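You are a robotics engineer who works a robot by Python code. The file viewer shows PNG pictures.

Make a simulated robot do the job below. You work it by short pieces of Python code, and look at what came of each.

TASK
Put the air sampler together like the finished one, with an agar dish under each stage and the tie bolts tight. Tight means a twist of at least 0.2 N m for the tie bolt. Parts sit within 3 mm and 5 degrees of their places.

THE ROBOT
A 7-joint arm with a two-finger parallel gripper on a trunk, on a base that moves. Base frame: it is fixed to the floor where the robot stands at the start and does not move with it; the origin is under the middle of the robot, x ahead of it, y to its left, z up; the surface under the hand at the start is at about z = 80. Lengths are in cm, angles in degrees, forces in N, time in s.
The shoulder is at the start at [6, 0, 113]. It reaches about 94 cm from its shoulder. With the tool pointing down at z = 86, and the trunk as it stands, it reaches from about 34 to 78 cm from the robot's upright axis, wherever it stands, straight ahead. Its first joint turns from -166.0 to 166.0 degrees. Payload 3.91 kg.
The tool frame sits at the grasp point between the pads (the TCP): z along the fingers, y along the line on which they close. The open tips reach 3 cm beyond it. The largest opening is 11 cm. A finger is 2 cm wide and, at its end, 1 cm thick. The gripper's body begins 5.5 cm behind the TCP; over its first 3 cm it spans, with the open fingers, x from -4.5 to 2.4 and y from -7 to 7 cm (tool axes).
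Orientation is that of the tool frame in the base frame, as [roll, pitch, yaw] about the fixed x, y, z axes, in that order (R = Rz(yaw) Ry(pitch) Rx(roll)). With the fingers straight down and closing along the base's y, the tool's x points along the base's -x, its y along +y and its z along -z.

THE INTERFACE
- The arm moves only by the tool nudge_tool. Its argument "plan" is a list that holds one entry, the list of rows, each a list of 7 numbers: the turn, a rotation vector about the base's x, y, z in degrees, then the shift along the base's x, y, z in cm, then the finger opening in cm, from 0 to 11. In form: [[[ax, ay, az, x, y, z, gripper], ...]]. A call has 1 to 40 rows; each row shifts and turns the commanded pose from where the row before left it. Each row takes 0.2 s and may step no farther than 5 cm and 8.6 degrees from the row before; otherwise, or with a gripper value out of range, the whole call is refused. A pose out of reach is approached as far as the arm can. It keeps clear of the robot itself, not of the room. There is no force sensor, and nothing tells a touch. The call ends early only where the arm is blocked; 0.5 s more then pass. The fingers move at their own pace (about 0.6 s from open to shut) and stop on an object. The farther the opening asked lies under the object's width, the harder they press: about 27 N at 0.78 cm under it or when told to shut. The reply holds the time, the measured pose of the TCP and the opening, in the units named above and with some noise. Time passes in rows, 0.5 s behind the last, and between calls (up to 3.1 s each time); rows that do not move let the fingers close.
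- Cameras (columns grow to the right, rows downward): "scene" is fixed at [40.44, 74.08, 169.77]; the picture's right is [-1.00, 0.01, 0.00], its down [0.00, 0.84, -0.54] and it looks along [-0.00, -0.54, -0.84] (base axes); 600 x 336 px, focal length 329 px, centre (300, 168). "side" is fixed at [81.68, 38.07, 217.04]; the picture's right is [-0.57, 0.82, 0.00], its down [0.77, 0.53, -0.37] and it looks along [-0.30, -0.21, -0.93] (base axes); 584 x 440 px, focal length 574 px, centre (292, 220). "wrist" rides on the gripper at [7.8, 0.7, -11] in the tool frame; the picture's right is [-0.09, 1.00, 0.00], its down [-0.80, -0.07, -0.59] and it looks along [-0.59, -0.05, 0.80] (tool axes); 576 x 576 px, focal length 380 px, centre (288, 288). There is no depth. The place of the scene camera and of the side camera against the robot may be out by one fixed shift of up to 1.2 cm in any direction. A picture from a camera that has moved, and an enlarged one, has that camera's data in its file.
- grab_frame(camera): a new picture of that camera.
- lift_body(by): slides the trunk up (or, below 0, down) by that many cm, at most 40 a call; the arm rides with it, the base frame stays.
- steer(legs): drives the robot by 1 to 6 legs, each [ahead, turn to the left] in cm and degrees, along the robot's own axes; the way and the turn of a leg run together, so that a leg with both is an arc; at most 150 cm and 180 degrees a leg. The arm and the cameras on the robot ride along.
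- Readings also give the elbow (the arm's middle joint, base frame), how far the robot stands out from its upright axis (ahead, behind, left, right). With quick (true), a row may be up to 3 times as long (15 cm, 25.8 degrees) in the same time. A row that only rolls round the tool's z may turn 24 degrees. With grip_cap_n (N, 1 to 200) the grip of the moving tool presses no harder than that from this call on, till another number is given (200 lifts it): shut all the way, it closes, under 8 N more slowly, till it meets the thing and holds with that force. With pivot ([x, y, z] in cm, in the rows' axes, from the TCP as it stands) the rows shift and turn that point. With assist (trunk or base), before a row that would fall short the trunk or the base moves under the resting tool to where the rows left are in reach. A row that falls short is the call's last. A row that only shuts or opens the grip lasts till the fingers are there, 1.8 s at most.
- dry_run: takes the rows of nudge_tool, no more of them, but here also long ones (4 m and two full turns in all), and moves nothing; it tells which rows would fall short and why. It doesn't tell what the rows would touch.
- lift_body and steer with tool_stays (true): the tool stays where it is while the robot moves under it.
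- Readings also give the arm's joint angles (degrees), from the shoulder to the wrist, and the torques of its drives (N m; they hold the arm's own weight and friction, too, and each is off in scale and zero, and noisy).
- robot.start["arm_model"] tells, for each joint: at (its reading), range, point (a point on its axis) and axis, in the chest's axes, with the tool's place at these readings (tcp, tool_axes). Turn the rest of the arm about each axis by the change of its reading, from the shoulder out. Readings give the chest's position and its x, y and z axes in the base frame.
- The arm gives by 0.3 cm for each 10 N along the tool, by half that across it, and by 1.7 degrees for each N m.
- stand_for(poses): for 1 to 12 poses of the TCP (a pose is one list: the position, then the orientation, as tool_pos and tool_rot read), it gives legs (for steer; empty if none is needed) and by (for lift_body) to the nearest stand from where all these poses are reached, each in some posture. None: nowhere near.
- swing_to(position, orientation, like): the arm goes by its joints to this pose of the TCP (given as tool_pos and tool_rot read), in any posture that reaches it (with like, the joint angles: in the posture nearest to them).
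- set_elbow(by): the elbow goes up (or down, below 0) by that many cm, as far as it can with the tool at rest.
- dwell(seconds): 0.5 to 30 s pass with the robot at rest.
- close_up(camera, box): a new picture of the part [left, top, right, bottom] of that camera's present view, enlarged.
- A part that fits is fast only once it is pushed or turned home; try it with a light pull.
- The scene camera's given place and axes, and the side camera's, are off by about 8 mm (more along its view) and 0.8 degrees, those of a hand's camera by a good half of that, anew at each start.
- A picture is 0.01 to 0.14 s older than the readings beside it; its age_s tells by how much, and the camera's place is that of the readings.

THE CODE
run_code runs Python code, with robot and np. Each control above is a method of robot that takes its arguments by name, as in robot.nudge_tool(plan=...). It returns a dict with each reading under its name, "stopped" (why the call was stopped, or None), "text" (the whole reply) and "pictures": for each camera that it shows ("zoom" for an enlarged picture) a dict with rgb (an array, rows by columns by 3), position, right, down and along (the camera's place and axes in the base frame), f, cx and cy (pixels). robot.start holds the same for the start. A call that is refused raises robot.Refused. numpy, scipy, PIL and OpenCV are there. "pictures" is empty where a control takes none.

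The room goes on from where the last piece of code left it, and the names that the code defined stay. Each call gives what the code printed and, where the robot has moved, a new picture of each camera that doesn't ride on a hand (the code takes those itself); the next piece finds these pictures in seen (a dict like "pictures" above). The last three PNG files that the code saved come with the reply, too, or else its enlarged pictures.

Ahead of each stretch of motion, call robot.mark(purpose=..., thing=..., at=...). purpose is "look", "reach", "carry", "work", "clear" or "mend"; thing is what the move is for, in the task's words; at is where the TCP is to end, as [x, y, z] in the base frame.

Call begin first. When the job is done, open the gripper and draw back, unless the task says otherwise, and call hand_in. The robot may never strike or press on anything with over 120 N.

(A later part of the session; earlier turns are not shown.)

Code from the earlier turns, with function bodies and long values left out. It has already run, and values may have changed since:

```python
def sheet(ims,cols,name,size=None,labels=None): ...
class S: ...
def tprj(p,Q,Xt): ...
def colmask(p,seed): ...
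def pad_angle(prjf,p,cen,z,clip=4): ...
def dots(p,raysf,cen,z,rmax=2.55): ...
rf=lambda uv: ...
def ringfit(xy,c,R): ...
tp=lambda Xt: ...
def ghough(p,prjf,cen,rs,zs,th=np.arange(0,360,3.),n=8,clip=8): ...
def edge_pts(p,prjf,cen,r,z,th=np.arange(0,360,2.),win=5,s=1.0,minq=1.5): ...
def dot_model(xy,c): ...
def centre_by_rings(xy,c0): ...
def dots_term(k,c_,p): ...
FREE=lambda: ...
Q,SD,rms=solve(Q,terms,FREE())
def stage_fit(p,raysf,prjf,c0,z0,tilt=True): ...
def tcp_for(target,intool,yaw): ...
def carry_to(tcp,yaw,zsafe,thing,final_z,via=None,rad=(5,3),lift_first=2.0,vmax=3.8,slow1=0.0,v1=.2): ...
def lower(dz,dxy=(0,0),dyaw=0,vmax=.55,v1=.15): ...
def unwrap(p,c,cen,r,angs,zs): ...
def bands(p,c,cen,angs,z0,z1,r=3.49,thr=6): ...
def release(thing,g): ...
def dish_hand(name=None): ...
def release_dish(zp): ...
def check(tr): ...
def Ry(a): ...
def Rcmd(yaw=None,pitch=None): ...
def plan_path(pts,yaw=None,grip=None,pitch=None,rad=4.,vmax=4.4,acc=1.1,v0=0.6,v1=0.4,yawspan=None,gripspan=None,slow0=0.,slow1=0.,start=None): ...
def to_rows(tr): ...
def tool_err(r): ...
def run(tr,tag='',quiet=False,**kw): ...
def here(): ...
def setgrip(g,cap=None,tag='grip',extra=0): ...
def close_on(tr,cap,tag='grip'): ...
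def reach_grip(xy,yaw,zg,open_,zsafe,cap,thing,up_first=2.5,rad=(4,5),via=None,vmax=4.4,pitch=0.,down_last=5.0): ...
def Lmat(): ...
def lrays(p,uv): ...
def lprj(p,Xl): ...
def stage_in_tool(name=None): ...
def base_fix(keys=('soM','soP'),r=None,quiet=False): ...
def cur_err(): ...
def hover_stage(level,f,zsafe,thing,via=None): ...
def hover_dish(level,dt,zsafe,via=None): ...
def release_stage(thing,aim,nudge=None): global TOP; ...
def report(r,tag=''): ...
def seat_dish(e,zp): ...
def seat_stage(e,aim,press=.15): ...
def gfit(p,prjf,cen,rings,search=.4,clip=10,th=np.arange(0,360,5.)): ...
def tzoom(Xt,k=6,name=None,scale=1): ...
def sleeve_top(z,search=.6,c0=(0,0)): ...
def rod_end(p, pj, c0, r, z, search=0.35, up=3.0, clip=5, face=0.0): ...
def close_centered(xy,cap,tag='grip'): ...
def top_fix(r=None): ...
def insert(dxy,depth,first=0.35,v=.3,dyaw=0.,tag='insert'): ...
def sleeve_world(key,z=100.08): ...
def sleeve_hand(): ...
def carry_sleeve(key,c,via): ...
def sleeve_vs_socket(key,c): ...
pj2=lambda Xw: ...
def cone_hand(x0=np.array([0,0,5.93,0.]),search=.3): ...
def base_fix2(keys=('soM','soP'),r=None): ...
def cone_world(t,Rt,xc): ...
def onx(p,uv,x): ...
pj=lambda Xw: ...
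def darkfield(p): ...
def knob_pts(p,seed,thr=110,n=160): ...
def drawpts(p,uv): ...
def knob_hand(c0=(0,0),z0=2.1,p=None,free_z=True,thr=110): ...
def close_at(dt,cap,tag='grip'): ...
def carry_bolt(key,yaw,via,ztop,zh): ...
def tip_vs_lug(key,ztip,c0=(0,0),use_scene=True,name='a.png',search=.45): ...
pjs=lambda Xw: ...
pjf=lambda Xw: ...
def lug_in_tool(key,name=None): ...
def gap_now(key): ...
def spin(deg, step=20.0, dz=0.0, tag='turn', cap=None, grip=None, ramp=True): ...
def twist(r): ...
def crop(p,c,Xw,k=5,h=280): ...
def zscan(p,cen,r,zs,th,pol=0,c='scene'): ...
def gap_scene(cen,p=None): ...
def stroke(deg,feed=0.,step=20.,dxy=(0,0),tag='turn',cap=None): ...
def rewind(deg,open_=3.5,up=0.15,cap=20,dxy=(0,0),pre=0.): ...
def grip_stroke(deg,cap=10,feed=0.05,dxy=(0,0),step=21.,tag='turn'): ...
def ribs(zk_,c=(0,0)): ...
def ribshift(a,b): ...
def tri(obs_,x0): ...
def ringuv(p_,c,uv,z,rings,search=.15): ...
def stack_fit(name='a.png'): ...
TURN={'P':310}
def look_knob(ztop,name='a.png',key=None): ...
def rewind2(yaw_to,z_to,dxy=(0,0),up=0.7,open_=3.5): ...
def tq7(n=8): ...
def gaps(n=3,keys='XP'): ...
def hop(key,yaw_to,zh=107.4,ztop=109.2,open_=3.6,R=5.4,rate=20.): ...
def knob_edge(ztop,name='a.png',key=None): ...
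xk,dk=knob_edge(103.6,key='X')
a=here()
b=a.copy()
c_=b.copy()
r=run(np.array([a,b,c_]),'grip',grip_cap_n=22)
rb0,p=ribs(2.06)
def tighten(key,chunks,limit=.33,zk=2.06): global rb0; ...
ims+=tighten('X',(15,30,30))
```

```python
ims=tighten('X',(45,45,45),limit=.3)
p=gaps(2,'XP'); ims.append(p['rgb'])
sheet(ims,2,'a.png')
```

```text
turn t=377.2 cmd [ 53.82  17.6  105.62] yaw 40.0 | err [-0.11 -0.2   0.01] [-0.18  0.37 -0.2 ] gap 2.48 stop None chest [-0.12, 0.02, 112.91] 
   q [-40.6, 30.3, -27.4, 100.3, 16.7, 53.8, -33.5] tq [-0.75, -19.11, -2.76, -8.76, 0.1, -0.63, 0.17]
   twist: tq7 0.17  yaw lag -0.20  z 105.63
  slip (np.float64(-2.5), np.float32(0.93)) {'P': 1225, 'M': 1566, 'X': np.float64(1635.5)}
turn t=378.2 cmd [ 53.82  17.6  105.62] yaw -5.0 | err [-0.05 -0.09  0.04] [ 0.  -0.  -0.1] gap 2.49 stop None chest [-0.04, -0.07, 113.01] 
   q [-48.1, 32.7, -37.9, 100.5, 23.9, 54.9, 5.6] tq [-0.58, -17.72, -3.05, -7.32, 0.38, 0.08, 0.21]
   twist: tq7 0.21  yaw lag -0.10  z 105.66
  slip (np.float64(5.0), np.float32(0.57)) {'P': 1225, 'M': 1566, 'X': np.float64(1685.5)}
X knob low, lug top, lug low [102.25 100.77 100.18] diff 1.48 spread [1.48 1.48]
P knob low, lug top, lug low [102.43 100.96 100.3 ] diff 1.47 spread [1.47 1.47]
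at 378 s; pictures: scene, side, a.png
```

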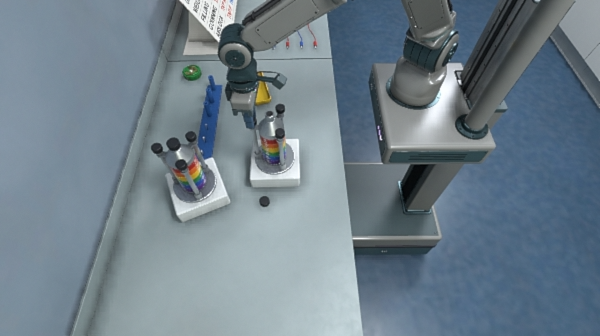

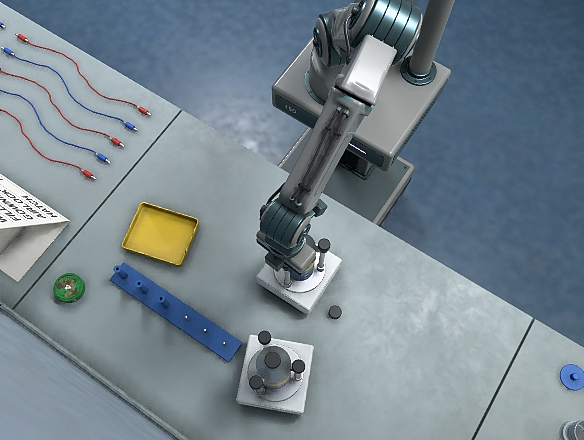

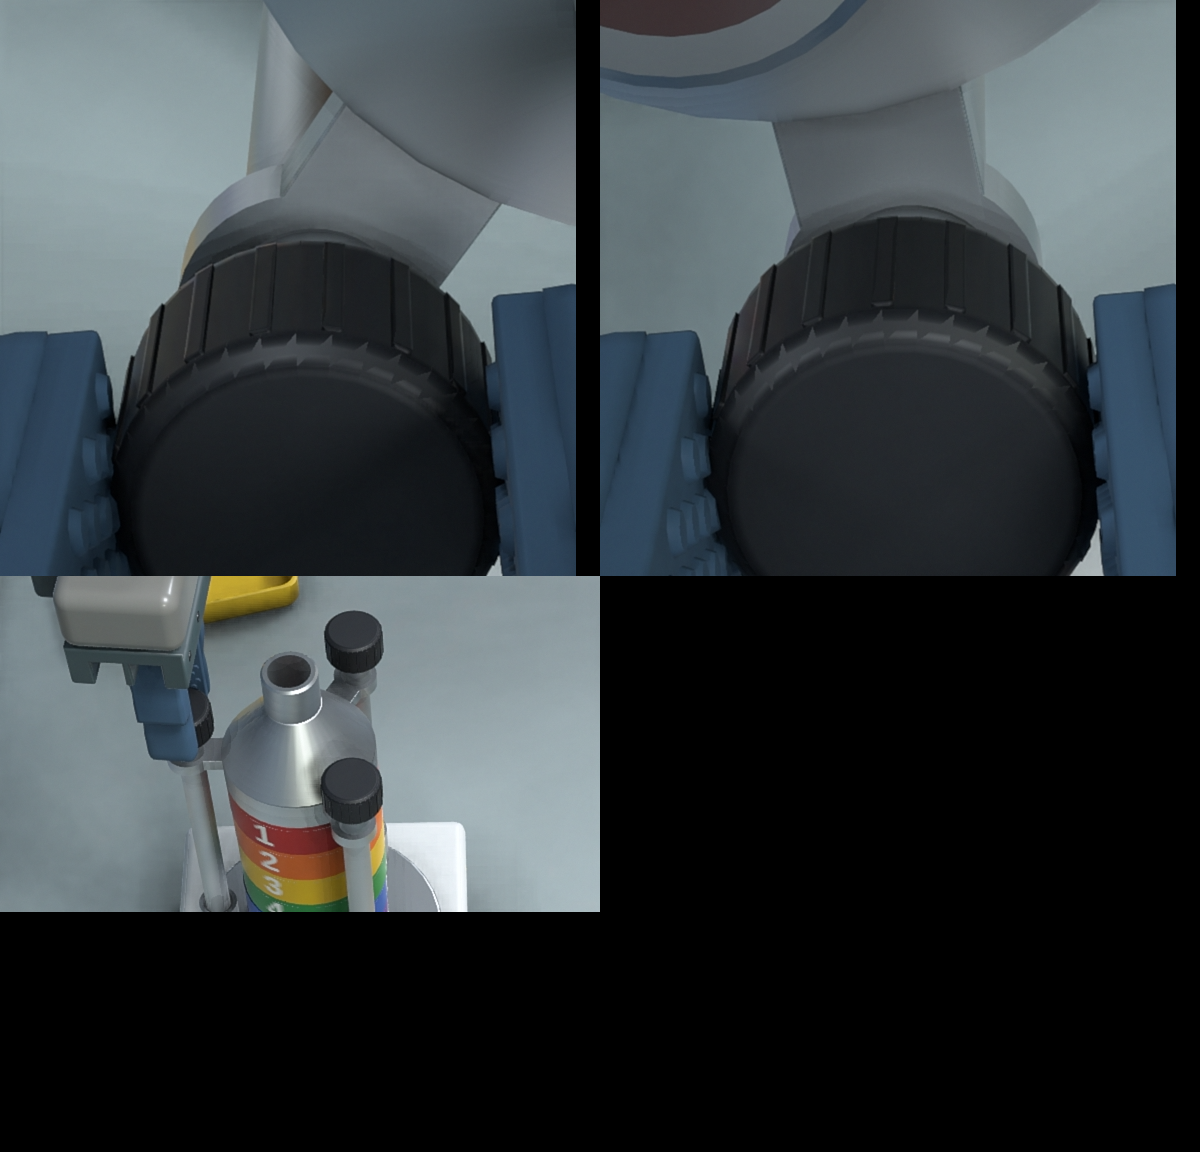

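```python
TURN['X']-=20
r=run(rewind2(165,105.5,dxy=(0.0,0.02)),'rewind')
xk,dk=knob_edge(103.54,key='X')
```

```text
rewind t=381.1 cmd [ 53.82  17.62 105.5 ] yaw 165.0 | err [-0.16 -0.1   0.02] [ 0.12  0.07 -0.3 ] gap 3.47 stop None chest [-0.07, -0.07, 113.01] 
   q [-19.0, 27.9, 1.3, 100.5, -0.5, 51.6, -144.3] tq [-1.3, -19.0, 0.09, -6.72, -0.07, 0.08, 0.04]
   knob [-0.096  0.009] 2.03 score 0.89 to go [-0.095  0.016] top z 103.49
at 381 s; pictures: scene, side, a.png
```

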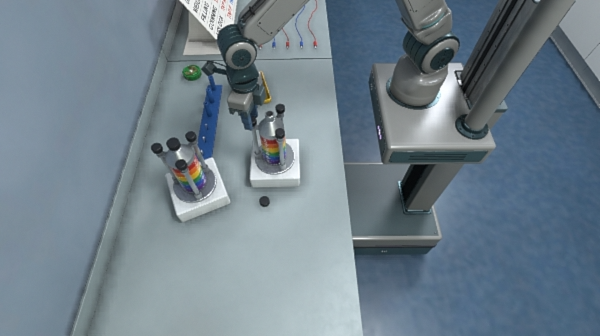

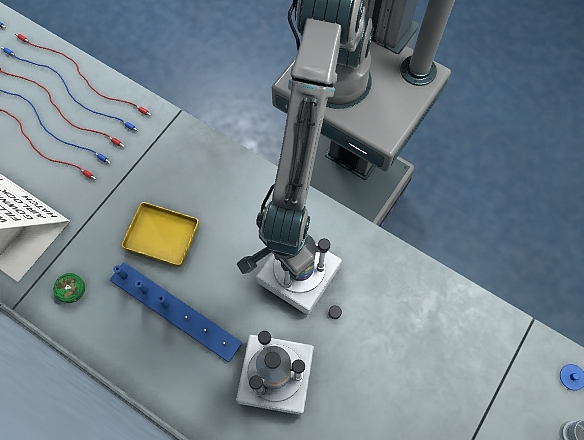

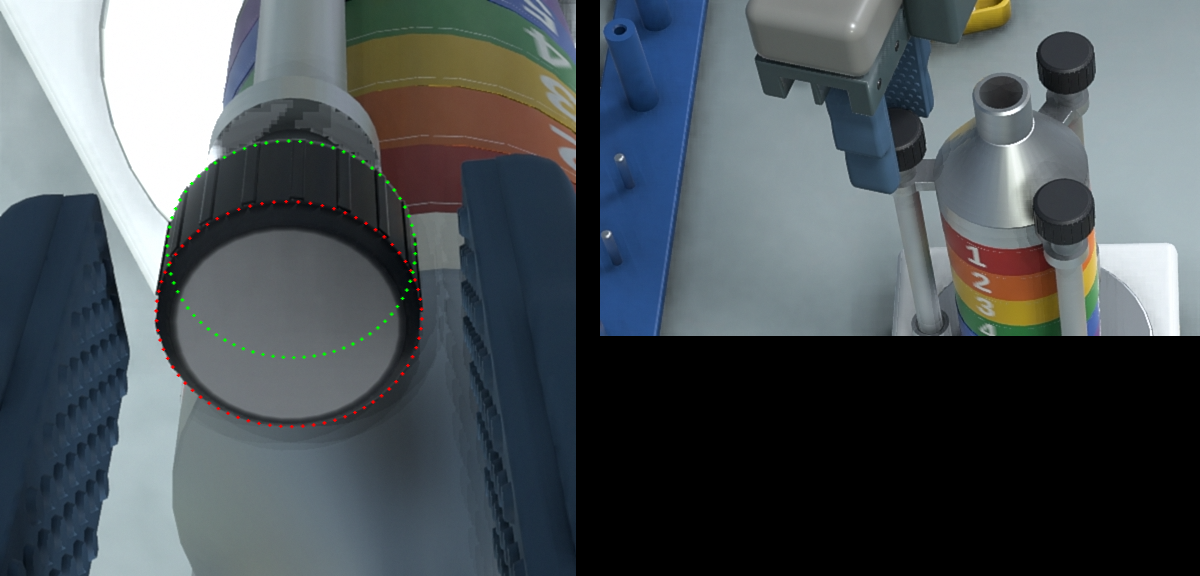

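```python
a=here(); b=a.copy(); b[:2]+=[-.04,.01]; c_=b.copy(); c_[4]=0
r=run(np.array([a,b,c_]),'grip',grip_cap_n=200); twist(r)
def knob_x(zk):
    p=tzoom([0,0,zk+.5],4); pj=lambda Xt:tprj(p,Q,Xt)
    c,sc=gfit(p,pj,[0,0],[(1.306,zk+1.286,np.arange(-60,61,5.)),(1.306,zk,np.arange(120,241,5.))],search=.35,clip=8); return c
def tighten(key,chunks,limit=.33,zk=2.0,step=10,smax=6):
    global rb0
    ims=[]
    for dg in chunks:
        r=spin(dg,step=step,ramp=False); twist(r); c=knob_x(zk)
        rb,p=ribs(zk,(c[0],0)); s=ribshift(rb0,rb); rb0=rb; TURN[key]+=dg+s[0]; print('  knob',c.round(2),'slip',float(s[0]),float(s[1]),{k:float(v) for k,v in TURN.items()}); ims.append(p['rgb'])
        if r['joint torques'][6]>limit or abs(s[0])>smax or s[1]<.6: break
    return ims
c=knob_x(2.0); print(c); rb0,p=ribs(2.0,(c[0],0)); ims=[p['rgb']]
ims+=tighten('X',(30,30,30))
sheet(ims,2,'a.png')
```

```text
grip t=381.8 cmd [ 53.78  17.63 105.5 ] yaw 165.0 | err [-0.15 -0.09  0.03] [ 0.  -0.  -0.3] gap 2.44 stop None chest [-0.06, -0.05, 113.01] 
   q [-19.2, 27.8, 1.2, 100.6, -0.7, 51.6, -144.2] tq [-0.22, -18.43, -0.08, -6.65, -0.1, 0.08, -0.03]
   twist: tq7 -0.03  yaw lag -0.30  z 105.53
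[-0.033 -0.001]
turn t=382.8 cmd [ 53.78  17.63 105.5 ] yaw 135.0 | err [-0.14 -0.15  0.02] [ 0.07  0.07 -0.2 ] gap 2.5 stop None chest [-0.07, -0.05, 113.02] 
   q [-25.1, 28.0, -6.7, 100.6, 4.0, 51.7, -118.2] tq [-0.85, -17.94, -0.74, -7.35, 0.26, -0.08, 0.26]
   twist: tq7 0.26  yaw lag -0.20  z 105.52
  knob [-0.08 -0.  ] slip -9.5 1.5399999618530273 {'P': 1225.0, 'M': 1566.0, 'X': 1686.0}
at 383 s; pictures: scene, side, a.png
```

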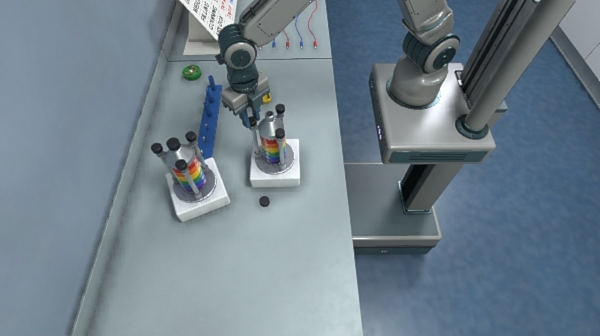

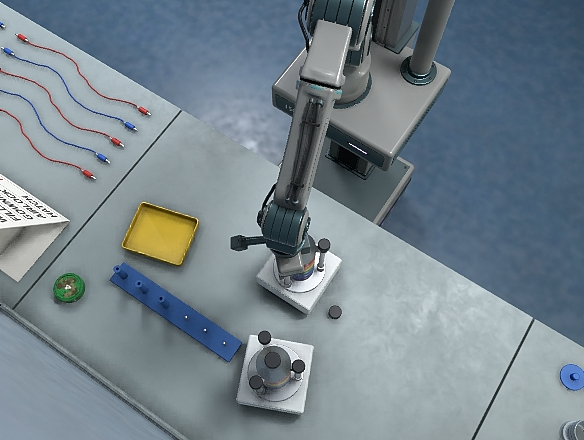

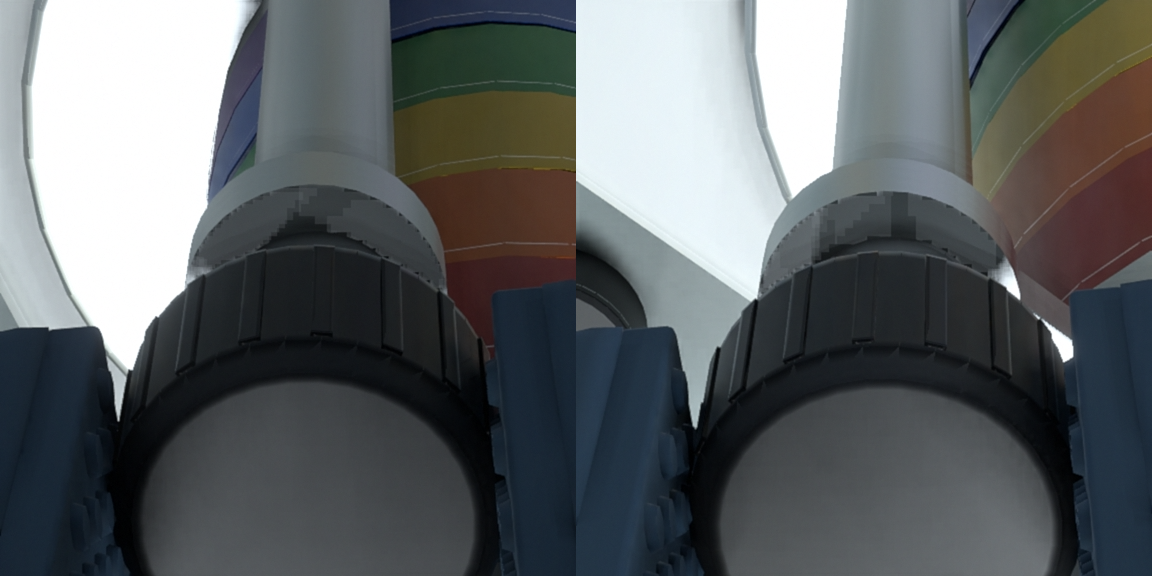

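```python
ims=tighten('X',(8,),step=4,smax=20,limit=1)
print(S.last['text'])
sheet(ims,1,'a.png')
```

```text
turn t=383.7 cmd [ 53.78  17.63 105.5 ] yaw 127.0 | err [-0.01 -0.33  0.07] [-0.   0.  -0.1] gap 2.47 stop None chest [-0.07, -0.07, 113.02] 
   q [-26.3, 28.0, -8.2, 100.6, 4.9, 51.7, -111.0] tq [-0.89, -18.76, -0.51, -7.05, 0.16, -0.03, 0.19]
   twist: tq7 0.19  yaw lag -0.10  z 105.57
  knob [-0.09 -0.01] slip -8.5 0.8399999737739563 {'P': 1225.0, 'M': 1566.0, 'X': 1685.5}
time: 383.7
tool_pos: [53.77, 17.3, 105.57]
tool_rot: [180.0, 0.0, -53.1]
finger_gap: 2.47
joint angles: [-26.3, 28.0, -8.2, 100.6, 4.9, 51.7, -111.0]
joint torques: [-0.89, -18.76, -0.51, -7.05, 0.16, -0.03, 0.19]
elbow: [25.07, 9.06, 144.65]
joints allow a turn about the tool's z of: [330.0, -110.0]
trunk travel left (down, up): [-57.5, 3.5]
robot x, y, heading: [-0.02, -0.06, -0.2]
stands out: [60.1, 25.0, 25.8, 25.8]
chest position: [-0.07, -0.07, 113.02]
chest axes: [[1.0, -0.0001, 0.0], [0.0001, 1.0, 0.0], [0.0, 0.0, 1.0]]
at 384 s; pictures: scene, side, a.png
```

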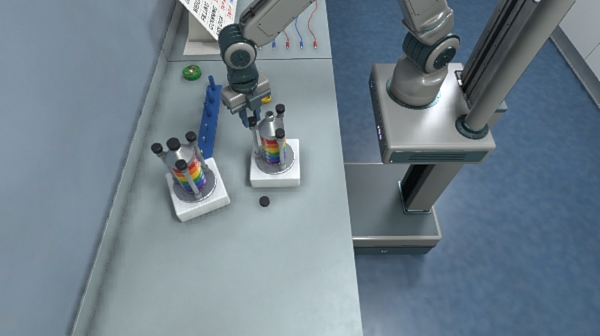

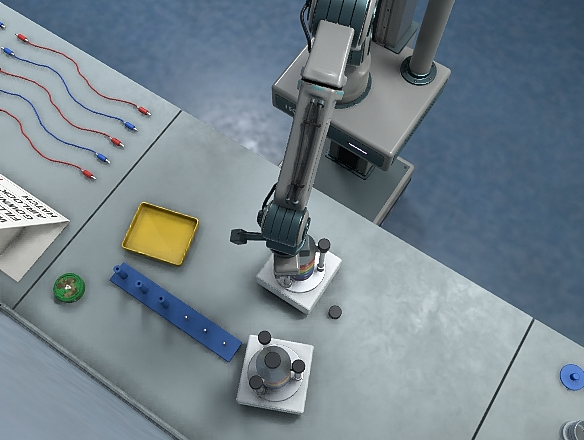

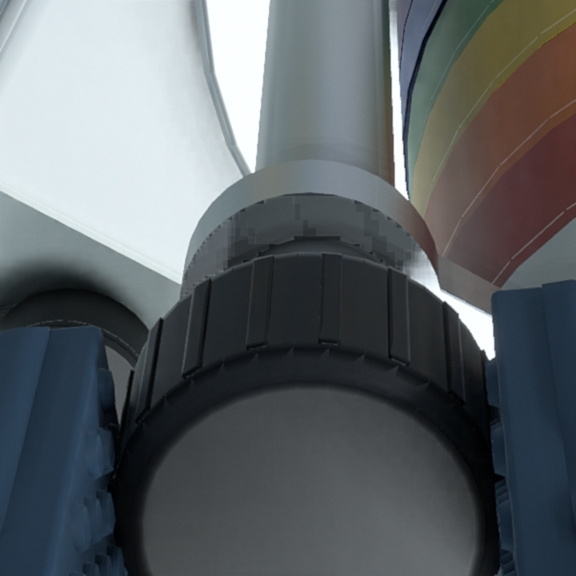

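```python
for i in range(4):
    r=robot.dwell(seconds=0.5); print(r['time'],r['joint torques'][6],r['tool_rot'],r['finger_gap'],r['joint angles'][6])
rb,p=ribs(2.0,(-.09,0)); print(ribshift(rb0,rb))
z=[(l[3]['joint torques'][6]) for l in S.log if l[2]>1.0 ]; print(len(z),np.mean(z),np.std(z))
g=[(round(l[3]['time']),l[3]['finger_gap'],l[3]['joint torques'][6]) for l in S.log if l[2]<.1 and l[3]['time']>345]; print(g)
```

```text
384.2 0.02 [-180.0, 0.0, -53.2] 2.44 -110.8
384.7 -0.07 [-180.0, 0.0, -53.3] 2.44 -110.8
385.2 0.0 [-180.0, 0.0, -53.3] 2.44 -110.8
385.7 0.06 [-180.0, 0.0, -53.3] 2.44 -110.7
(np.float64(0.0), np.float32(0.99))
42 0.024047619047619047 0.03331376976920846
[(345, 2.5, 0.08), (352, 2.45, 0.05), (352, 2.45, 0.07), (354, 2.45, 0.06), (354, 2.45, 0.09), (355, 2.45, 0.13), (356, 2.45, 0.14), (366, 2.52, 0.05), (367, 2.52, 0.1), (368, 2.52, 0.11), (369, 2.52, 0.12), (374, 2.48, -0.05), (374, 2.48, 0.15), (375, 2.48, 0.15), (376, 2.47, 0.16), (377, 2.48, 0.17), (378, 2.49, 0.21), (382, 2.44, -0.03), (383, 2.5, 0.26), (384, 2.47, 0.19)]
at 386 s; pictures: scene, side, 1132_zoom.png
```

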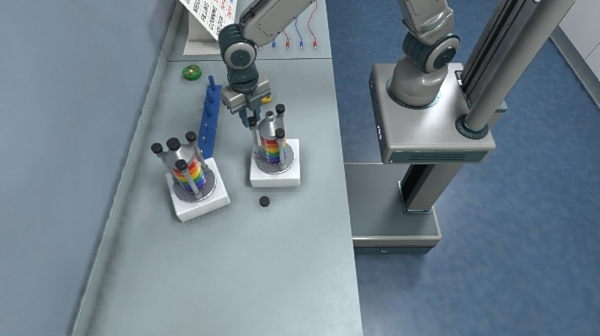

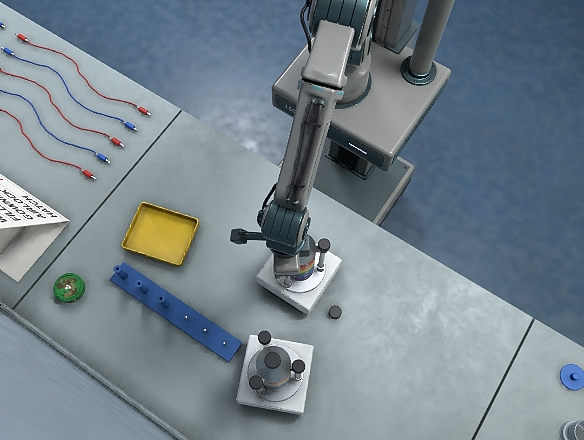

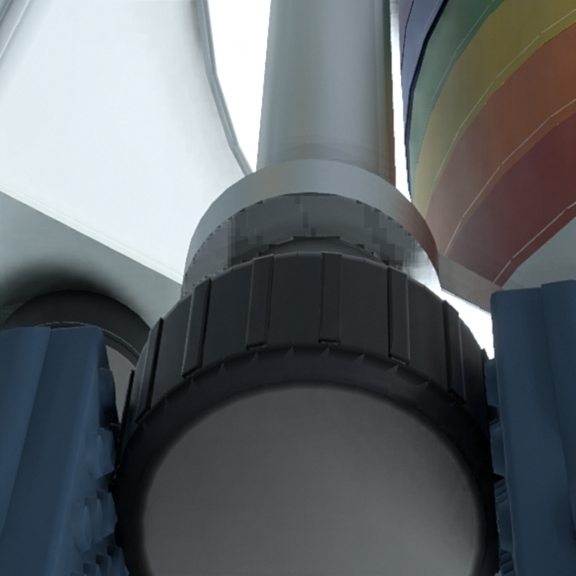

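```python
r=release('tie bolt',3.2)
tr=hop('P',190,zh=107.3)
r=run(tr,'hop')
xk,dk=knob_edge(103.68,key='P')
```

```text
release t=386.2 cmd [ 53.78  17.63 105.5 ] yaw 127.0 | err [ 0.   -0.29  0.07] [ 0.  -0.  -0.3] gap 3.26 stop None chest [-0.06, -0.06, 113.02] 
   q [-26.4, 28.1, -8.3, 100.6, 4.9, 51.7, -110.7] tq [-0.39, -18.66, -0.51, -6.74, -0.03, -0.03, 0.01]
hop t=389.4 cmd [ 46.26  21.9  107.3 ] yaw 190.0 | err [ 0.1  -0.14  0.16] [-0.12  0.08 -0.1 ] gap 3.61 stop None chest [-0.06, -0.06, 113.01] 
   q [-23.7, 20.1, 5.6, 109.8, -2.6, 50.3, -159.3] tq [-0.5, -16.37, 0.41, -6.71, 0.02, 0.03, 0.04]
   knob [-0.224  0.024] 3.78 score 0.99 to go [-0.216 -0.062] top z 103.68
at 389 s; pictures: scene, side, a.png
```

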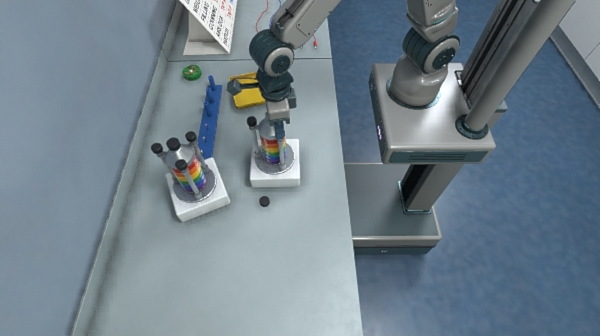

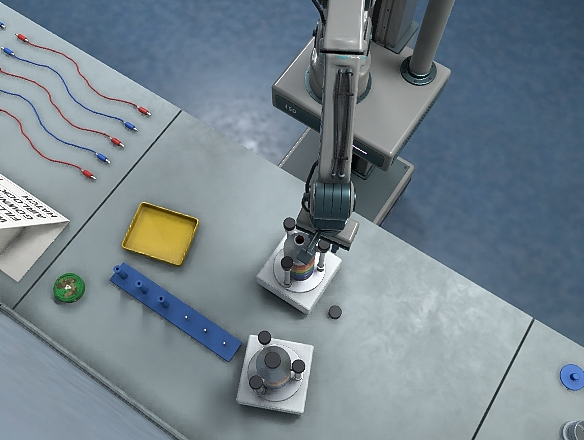

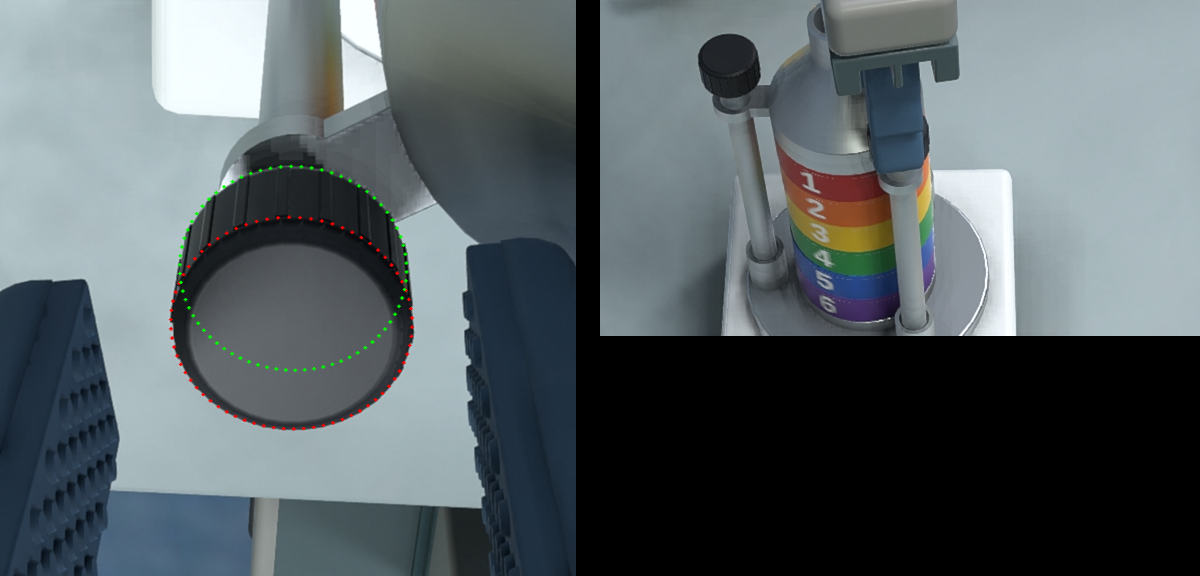

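```python
a=here(); rows=[a]
for f,dz in((.5,.25),(.85,.75),(.85,1.25),(.85,1.58)):
    b=a.copy(); b[:2]+=f*dk; b[2]-=dz; b[4]=3.2; rows.append(b)
r=run(np.array(rows),'down')
xk,dk=knob_edge(103.68)
robot.mark(purpose='work',thing='tie bolt',at=[float(S.pos[0]),float(S.pos[1]),105.6])
if np.abs(dk).max()<.25:
    r=grip_stroke(290,cap=200,feed=0.07,dxy=0.6*dk,step=19); TURN['P']+=290
    p=gaps(2,'XP'); rb0,pw=ribs(2.1); sheet([pw['rgb'],p['rgb']],2,'a.png')
```

```text
down t=390.5 cmd [ 46.08  21.85 105.72] yaw 190.0 | err [ 0.08 -0.17  0.04] [-0.13  0.18 -0.1 ] gap 3.23 stop None chest [-0.06, -0.06, 113.02] 
   q [-23.7, 21.2, 5.7, 111.3, -2.9, 47.8, -159.0] tq [-0.27, -16.87, 0.3, -6.43, -0.05, -0.08, -0.03]
   knob [ 0.053 -0.007] 2.08 score 0.99 to go [0.051 0.016] top z 103.68
turn t=394.9 cmd [ 46.11  21.85 105.65] yaw -100.0 | err [ 0.06 -0.18  0.06] [-0.04 -0.2  -0.2 ] gap 2.47 stop None chest [-0.05, -0.08, 112.96] 
   q [-73.5, 33.4, -58.8, 111.3, 34.8, 55.2, 98.1] tq [-2.02, -13.96, -3.18, -5.55, 0.49, 0.5, 0.15]
   twist: tq7 0.15  yaw lag -0.20  z 105.71
X knob low, lug top, lug low [102.26 100.79 100.18] diff 1.47 spread [1.47 1.47]
P knob low, lug top, lug low [102.35 100.88 100.23] diff 1.47 spread [1.47 1.47]
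at 395 s; pictures: scene, side, a.png
```

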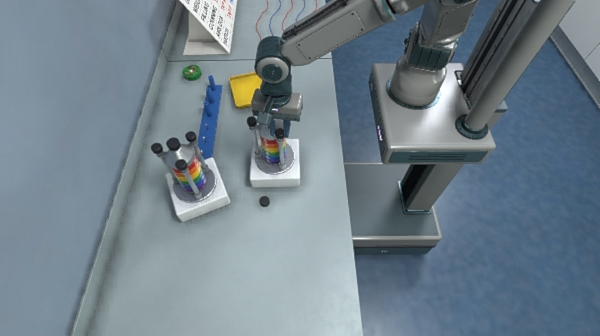

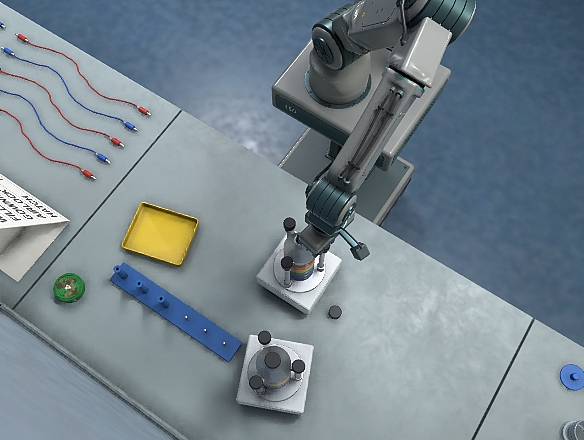

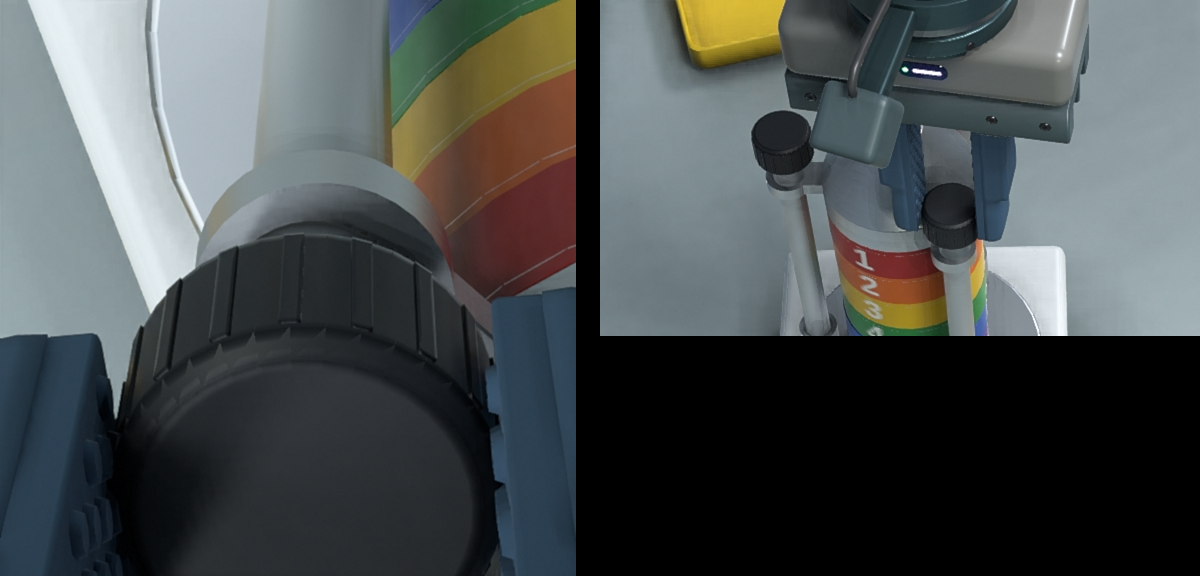

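```python
r=run(rewind2(150,105.55,dxy=(0.03,0.0),up=.8),'rewind')
xk,dk=knob_edge(103.6)
if np.abs(dk).max()<.25:
    a=here(); b=a.copy(); b[:2]+=.6*dk; c_=b.copy(); c_[4]=0
    r=run(np.array([a,b,c_]),'grip',grip_cap_n=200)
    c=knob_x(2.0); rb0,p=ribs(2.0,(c[0],0)); ims=[p['rgb']]
    ims+=tighten('P',(70,50,30,30),limit=1,smax=4,step=12)
    sheet(ims,3,'a.png',size=420)
```

```text
rewind t=398.6 cmd [ 46.14  21.85 105.55] yaw 150.0 | err [ 0.03 -0.15  0.01] [-0.01 -0.22 -0.2 ] gap 3.43 stop None chest [-0.06, -0.07, 113.01] 
   q [-32.1, 21.4, -4.5, 111.4, 2.1, 47.2, -123.2] tq [-0.89, -16.3, 0.16, -7.08, -0.13, 0.03, -0.03]
   knob [-0.042 -0.001] 1.96 score 0.99 to go [-0.036  0.022] top z 103.6
grip t=399.3 cmd [ 46.12  21.87 105.55] yaw 150.0 | err [ 0.01 -0.15  0.03] [-0.24 -0.21 -0.2 ] gap 2.44 stop None chest [-0.07, -0.06, 113.01] 
   q [-32.1, 21.4, -4.4, 111.4, 2.0, 47.3, -123.1] tq [-0.72, -15.74, -0.04, -6.76, -0.01, -0.07, 0.05]
turn t=400.9 cmd [ 46.12  21.87 105.55] yaw 80.0 | err [ 0.01 -0.14  0.01] [-0.18  0.13  0.2 ] gap 2.46 stop None chest [-0.03, -0.06, 112.98] 
   q [-43.9, 22.3, -18.7, 111.3, 9.2, 48.0, -59.9] tq [-1.85, -15.51, -0.25, -6.14, 0.49, 0.39, 0.13]
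   twist: tq7 0.13  yaw lag 0.20  z 105.56
  knob [0. 0.] slip -0.25 0.699999988079071 {'P': 1584.75, 'M': 1566.0, 'X': 1685.5}
turn t=402.3 cmd [ 46.12  21.87 105.55] yaw 30.0 | err [ 0.04 -0.12  0.01] [-0.31 -0.06 -0.1 ] gap 2.44 stop None chest [-0.03, -0.08, 112.99] 
   q [-52.7, 23.8, -29.7, 111.4, 15.1, 48.6, -14.7] tq [-1.74, -15.52, -1.22, -5.32, 0.52, 0.48, 0.31]
   twist: tq7 0.31  yaw lag -0.10  z 105.56
  knob [0.05 0.01] slip -2.5 0.8899999856948853 {'P': 1632.25, 'M': 1566.0, 'X': 1685.5}
turn t=403.6 cmd [ 46.12  21.87 105.55] yaw 0.0 | err [-0.2  -0.25 -0.08] [-0.  -0.1 -0.1] gap 2.45 stop None chest [-0.05, -0.05, 112.99] 
   q [-57.2, 24.7, -35.5, 111.7, 18.7, 49.1, 11.9] tq [-0.34, -16.65, -2.13, -6.73, 0.27, 0.06, 0.11]
   twist: tq7 0.11  yaw lag -0.10  z 105.47
  knob [-0.08  0.  ] slip -9.75 1.3700000047683716 {'P': 1652.5, 'M': 1566.0, 'X': 1685.5}
at 404 s; pictures: scene, side, a.png
```

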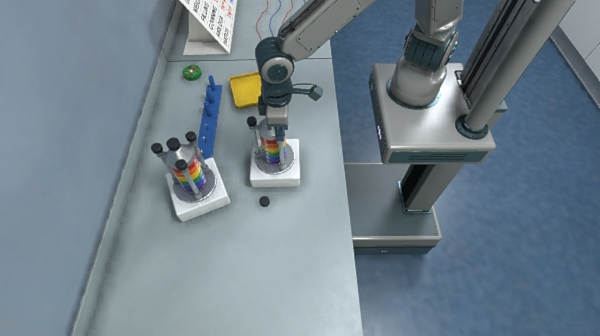

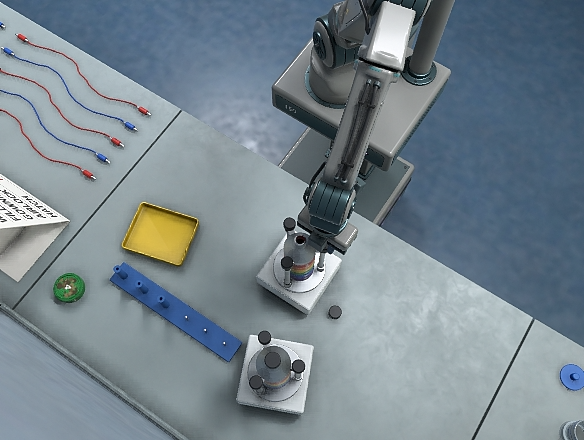

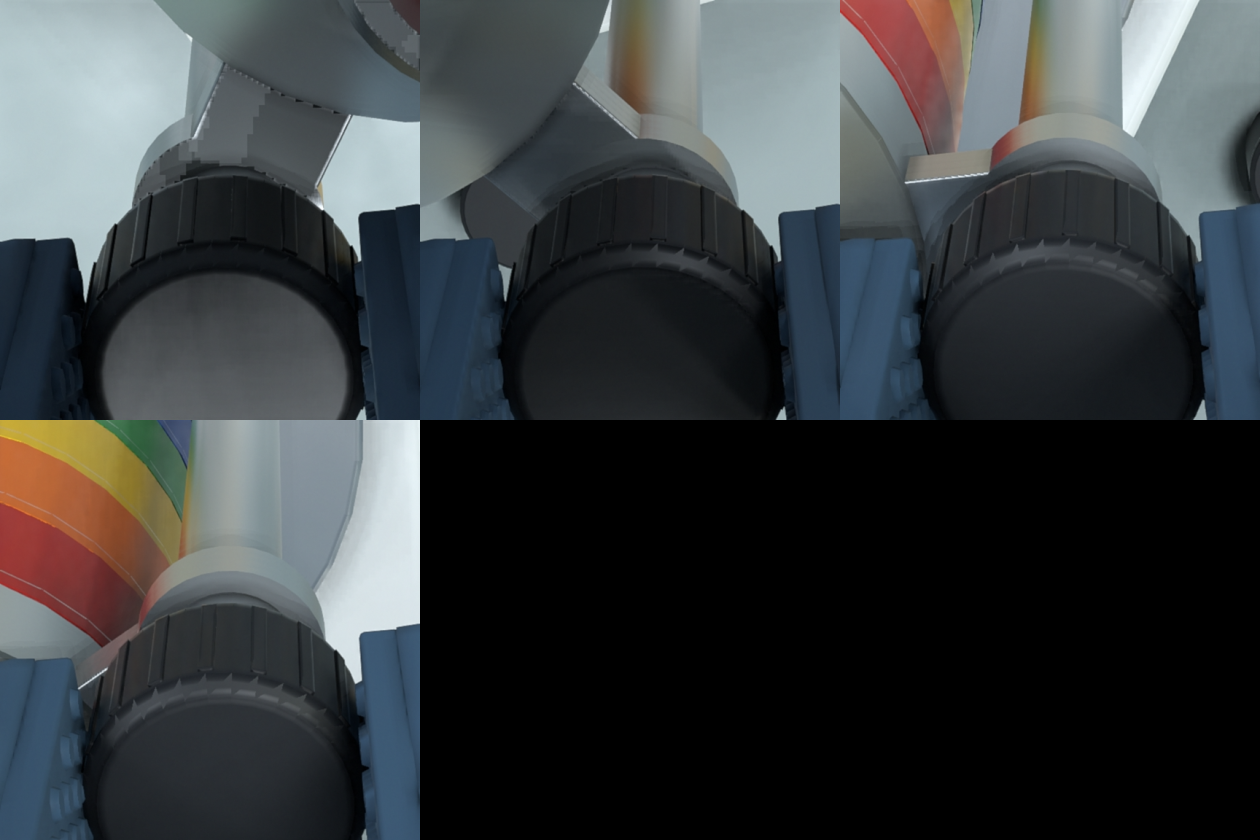

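```python
ims=tighten('P',(14,),limit=1,smax=40,step=7)
p=gaps(2,'XP')
r=release('tie bolt',3.2)
tr=hop('M',110,zh=107.2)
print(np.abs(np.diff(tr[:,3])).max())
r=run(tr,'hop',**({'quick':True} if np.abs(np.diff(tr[:,3])).max()>8.5 else {}))
xk,dk=knob_edge(103.6,key='M')
```

```text
turn t=404.4 cmd [ 46.12  21.87 105.55] yaw -14.0 | err [-0.07 -0.16  0.05] [-0.19  0.05  0.4 ] gap 2.44 stop None chest [-0.06, -0.06, 113.0] 
   q [-60.5, 26.0, -39.9, 111.4, 21.5, 50.1, 23.1] tq [-0.72, -15.95, -2.93, -8.03, 0.41, -0.19, 0.26]
   twist: tq7 0.26  yaw lag 0.40  z 105.60
  knob [0.02 0.  ] slip 6.25 0.6700000166893005 {'P': 1672.75, 'M': 1566.0, 'X': 1685.5}
X knob low, lug top, lug low [102.26 100.77 100.18] diff 1.49 spread [1.49 1.49]
P knob low, lug top, lug low [102.31 100.84 100.18] diff 1.465 spread [1.46 1.47]
release t=405.5 cmd [ 46.12  21.87 105.55] yaw -14.0 | err [-0.05 -0.11 -0.04] [-0.1   0.02 -0.1 ] gap 3.13 stop None chest [-0.06, -0.05, 113.0] 
   q [-60.5, 26.1, -40.0, 111.4, 21.6, 50.1, 23.4] tq [-0.28, -15.04, -2.37, -6.25, 0.03, -0.05, 0.0]
11.836734693877556
hop t=408.6 cmd [ 46.36  13.24 107.2 ] yaw 110.0 | err [-0.03 -0.06 -0.08] [ 0.03 -0.09  0.  ] gap 3.53 stop None chest [-0.07, -0.05, 113.03] 
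   q [-36.3, 16.8, -21.2, 116.8, 8.1, 47.8, -99.5] tq [-0.34, -13.69, -0.88, -6.87, 0.04, 0.08, 0.01]
   knob [ 0.022 -0.017] 3.67 score 0.89 to go [ 0.024 -0.015] top z 103.45
at 409 s; pictures: scene, side, a.png
```

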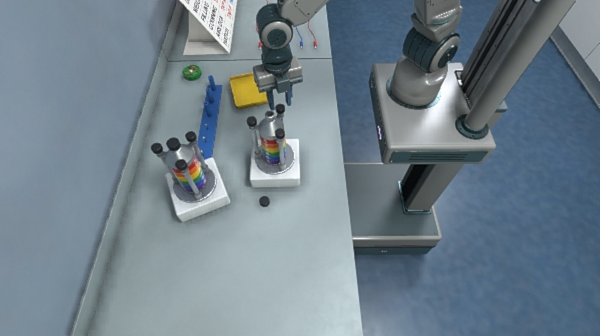

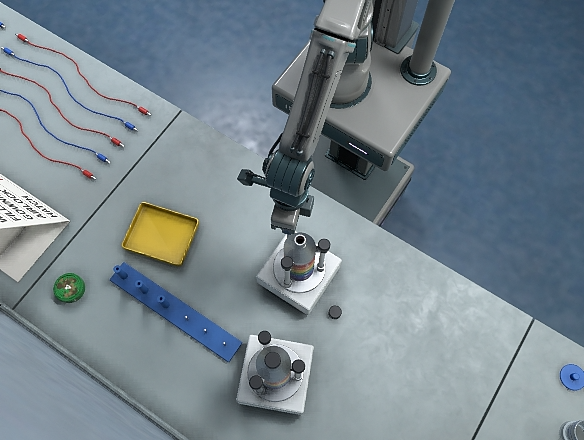

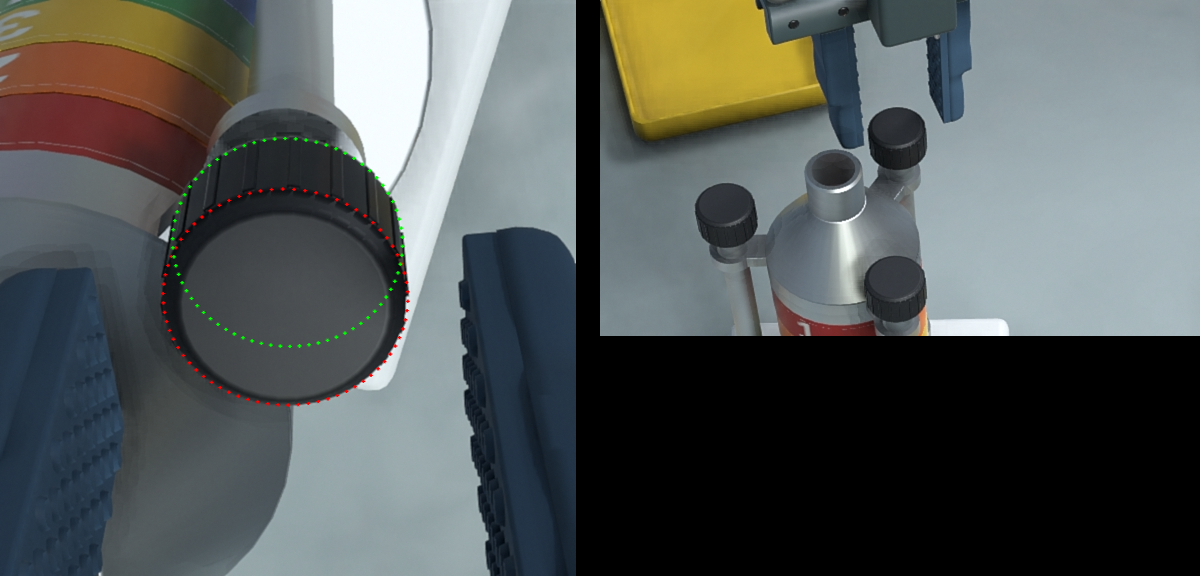

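```python
a=here(); rows=[a]
for f,dz in((.5,.25),(.85,.75),(.85,1.25),(.85,1.58)):
    b=a.copy(); b[:2]+=f*(dk+[.03,0]); b[2]-=dz; b[4]=3.2; rows.append(b)
r=run(np.array(rows),'down')
xk,dk=knob_edge(103.57)
robot.mark(purpose='work',thing='tie bolt',at=[float(S.pos[0]),float(S.pos[1]),105.6])
if np.abs(dk).max()<.25:
    a=here(); b=a.copy(); b[:2]+=.6*dk; c_=b.copy(); c_[4]=0
    r=run(np.array([a,b,c_]),'grip',grip_cap_n=200)
    c=knob_x(2.0); rb0,p=ribs(2.0,(c[0],0)); ims=[p['rgb']]
    ims+=tighten('M',(30,30,30),limit=1,smax=4,step=10)
    sheet(ims,2,'a.png',size=480)
```

```text
down t=409.8 cmd [ 46.41  13.23 105.62] yaw 110.0 | err [-0.16 -0.11 -0.06] [-0.   0.  -0.1] gap 3.14 stop None chest [-0.07, -0.06, 113.03] 
   q [-35.5, 18.4, -20.6, 117.7, 9.0, 45.4, -100.4] tq [-0.4, -14.38, -1.04, -6.14, 0.05, -0.08, -0.03]
   knob [-0.022  0.016] 1.99 score 0.94 to go [-0.023  0.015] top z 103.57
grip t=410.4 cmd [ 46.39  13.23 105.62] yaw 110.0 | err [-0.08 -0.05 -0.15] [-0.   0.  -0.1] gap 2.44 stop None chest [-0.07, -0.07, 113.03] 
   q [-35.6, 18.4, -20.6, 117.6, 8.9, 45.6, -100.2] tq [-1.34, -15.23, -0.68, -7.05, 0.08, -0.44, 0.09]
turn t=411.4 cmd [ 46.39  13.23 105.62] yaw 80.0 | err [-0.08 -0.05 -0.16] [-0.08  0.12  0.1 ] gap 2.44 stop None chest [-0.08, -0.08, 113.0] 
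   q [-41.5, 19.3, -27.6, 117.6, 12.2, 46.1, -73.4] tq [-2.19, -14.16, -0.22, -7.57, 0.7, -0.22, 0.18]
   twist: tq7 0.18  yaw lag 0.10  z 105.46
  knob [0.06 0.01] slip 0.25 0.8999999761581421 {'P': 1672.75, 'M': 1596.25, 'X': 1685.5}
turn t=412.4 cmd [ 46.39  13.23 105.62] yaw 50.0 | err [-0.07 -0.05 -0.17] [-0.03  0.28  0.2 ] gap 2.44 stop None chest [-0.06, -0.1, 113.0] 
   q [-45.8, 20.2, -32.8, 117.5, 14.8, 46.6, -45.9] tq [-2.0, -14.54, -0.98, -8.13, 0.64, -0.15, 0.19]
   twist: tq7 0.19  yaw lag 0.20  z 105.45
  knob [0.06 0.  ] slip 0.0 0.9700000286102295 {'P': 1672.75, 'M': 1626.25, 'X': 1685.5}
turn t=413.3 cmd [ 46.39  13.23 105.62] yaw 20.0 | err [-0.07 -0.06 -0.17] [-0.07  0.19  0.2 ] gap 2.44 stop None chest [-0.06, -0.07, 113.05] 
   q [-51.7, 21.8, -40.2, 117.6, 19.1, 47.3, -19.9] tq [-0.88, -14.42, -2.04, -7.47, 0.5, -0.08, 0.21]
   twist: tq7 0.21  yaw lag 0.20  z 105.45
  knob [ 0.03 -0.01] slip -0.75 0.9200000166893005 {'P': 1672.75, 'M': 1655.5, 'X': 1685.5}
at 413 s; pictures: scene, side, a.png
```

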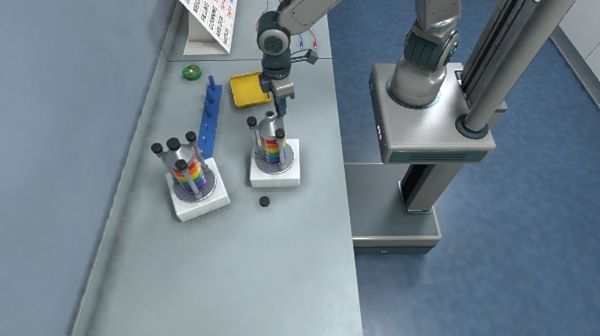

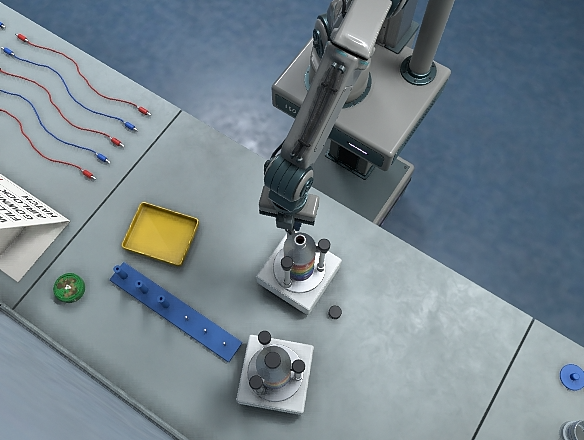

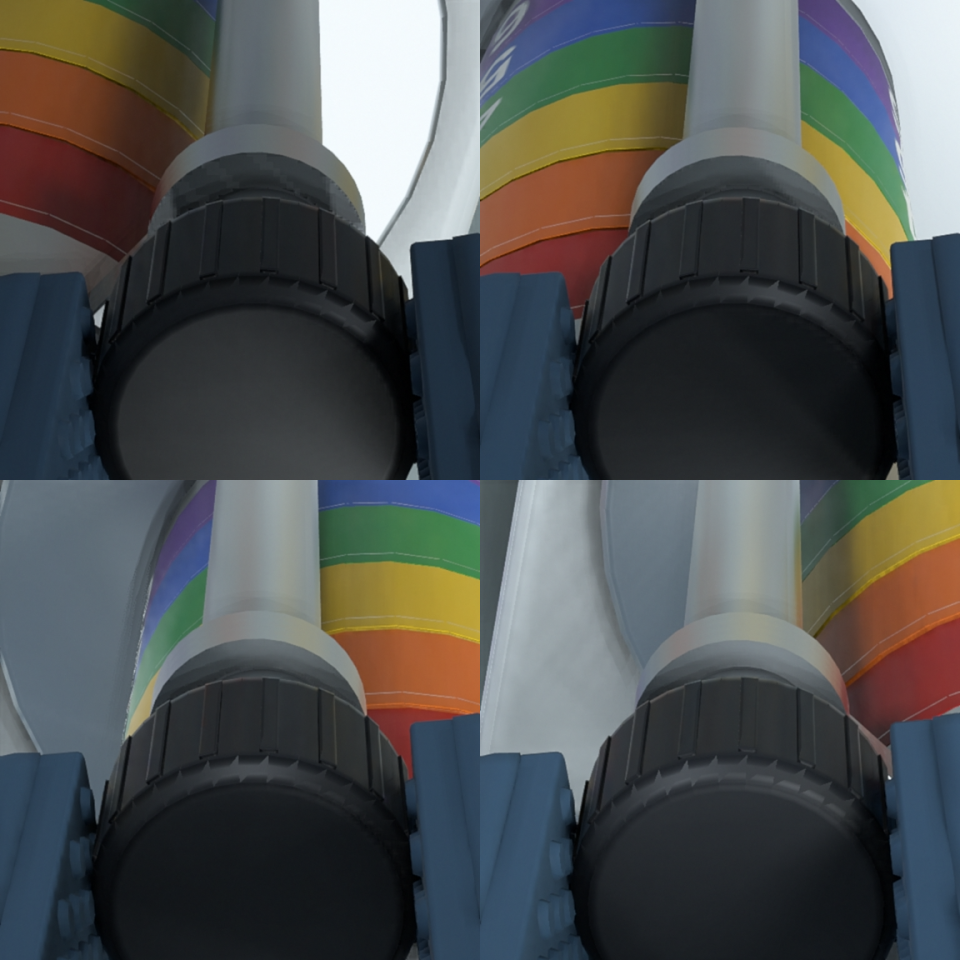

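```python
ims=tighten('M',(30,30,30),limit=1,smax=4,step=10)
sheet(ims,2,'a.png',size=480)
```

```text
turn t=414.2 cmd [ 46.39  13.23 105.62] yaw -10.0 | err [-0.07 -0.07 -0.18] [0.05 0.3  0.3 ] gap 2.44 stop None chest [-0.04, -0.06, 113.0] 
   q [-57.5, 23.9, -47.8, 117.6, 23.6, 48.6, 5.9] tq [-1.41, -15.39, -2.42, -8.83, 0.79, -0.03, 0.25]
   twist: tq7 0.25  yaw lag 0.30  z 105.44
  knob [0.03 0.01] slip -0.25 0.9700000286102295 {'P': 1672.75, 'M': 1685.25, 'X': 1685.5}
turn t=415.3 cmd [ 46.39  13.23 105.62] yaw -40.0 | err [-0.01 -0.2  -0.04] [-0.14 -0.01  0.1 ] gap 2.45 stop None chest [-0.07, -0.08, 113.02] 
   q [-62.2, 26.2, -54.2, 117.6, 27.9, 49.8, 32.2] tq [-1.76, -13.64, -2.6, -6.67, 0.54, -0.03, 0.25]
   twist: tq7 0.25  yaw lag 0.10  z 105.58
  knob [0.13 0.  ] slip -6.25 0.9399999976158142 {'P': 1672.75, 'M': 1709.0, 'X': 1685.5}
at 415 s; pictures: scene, side, a.png
```

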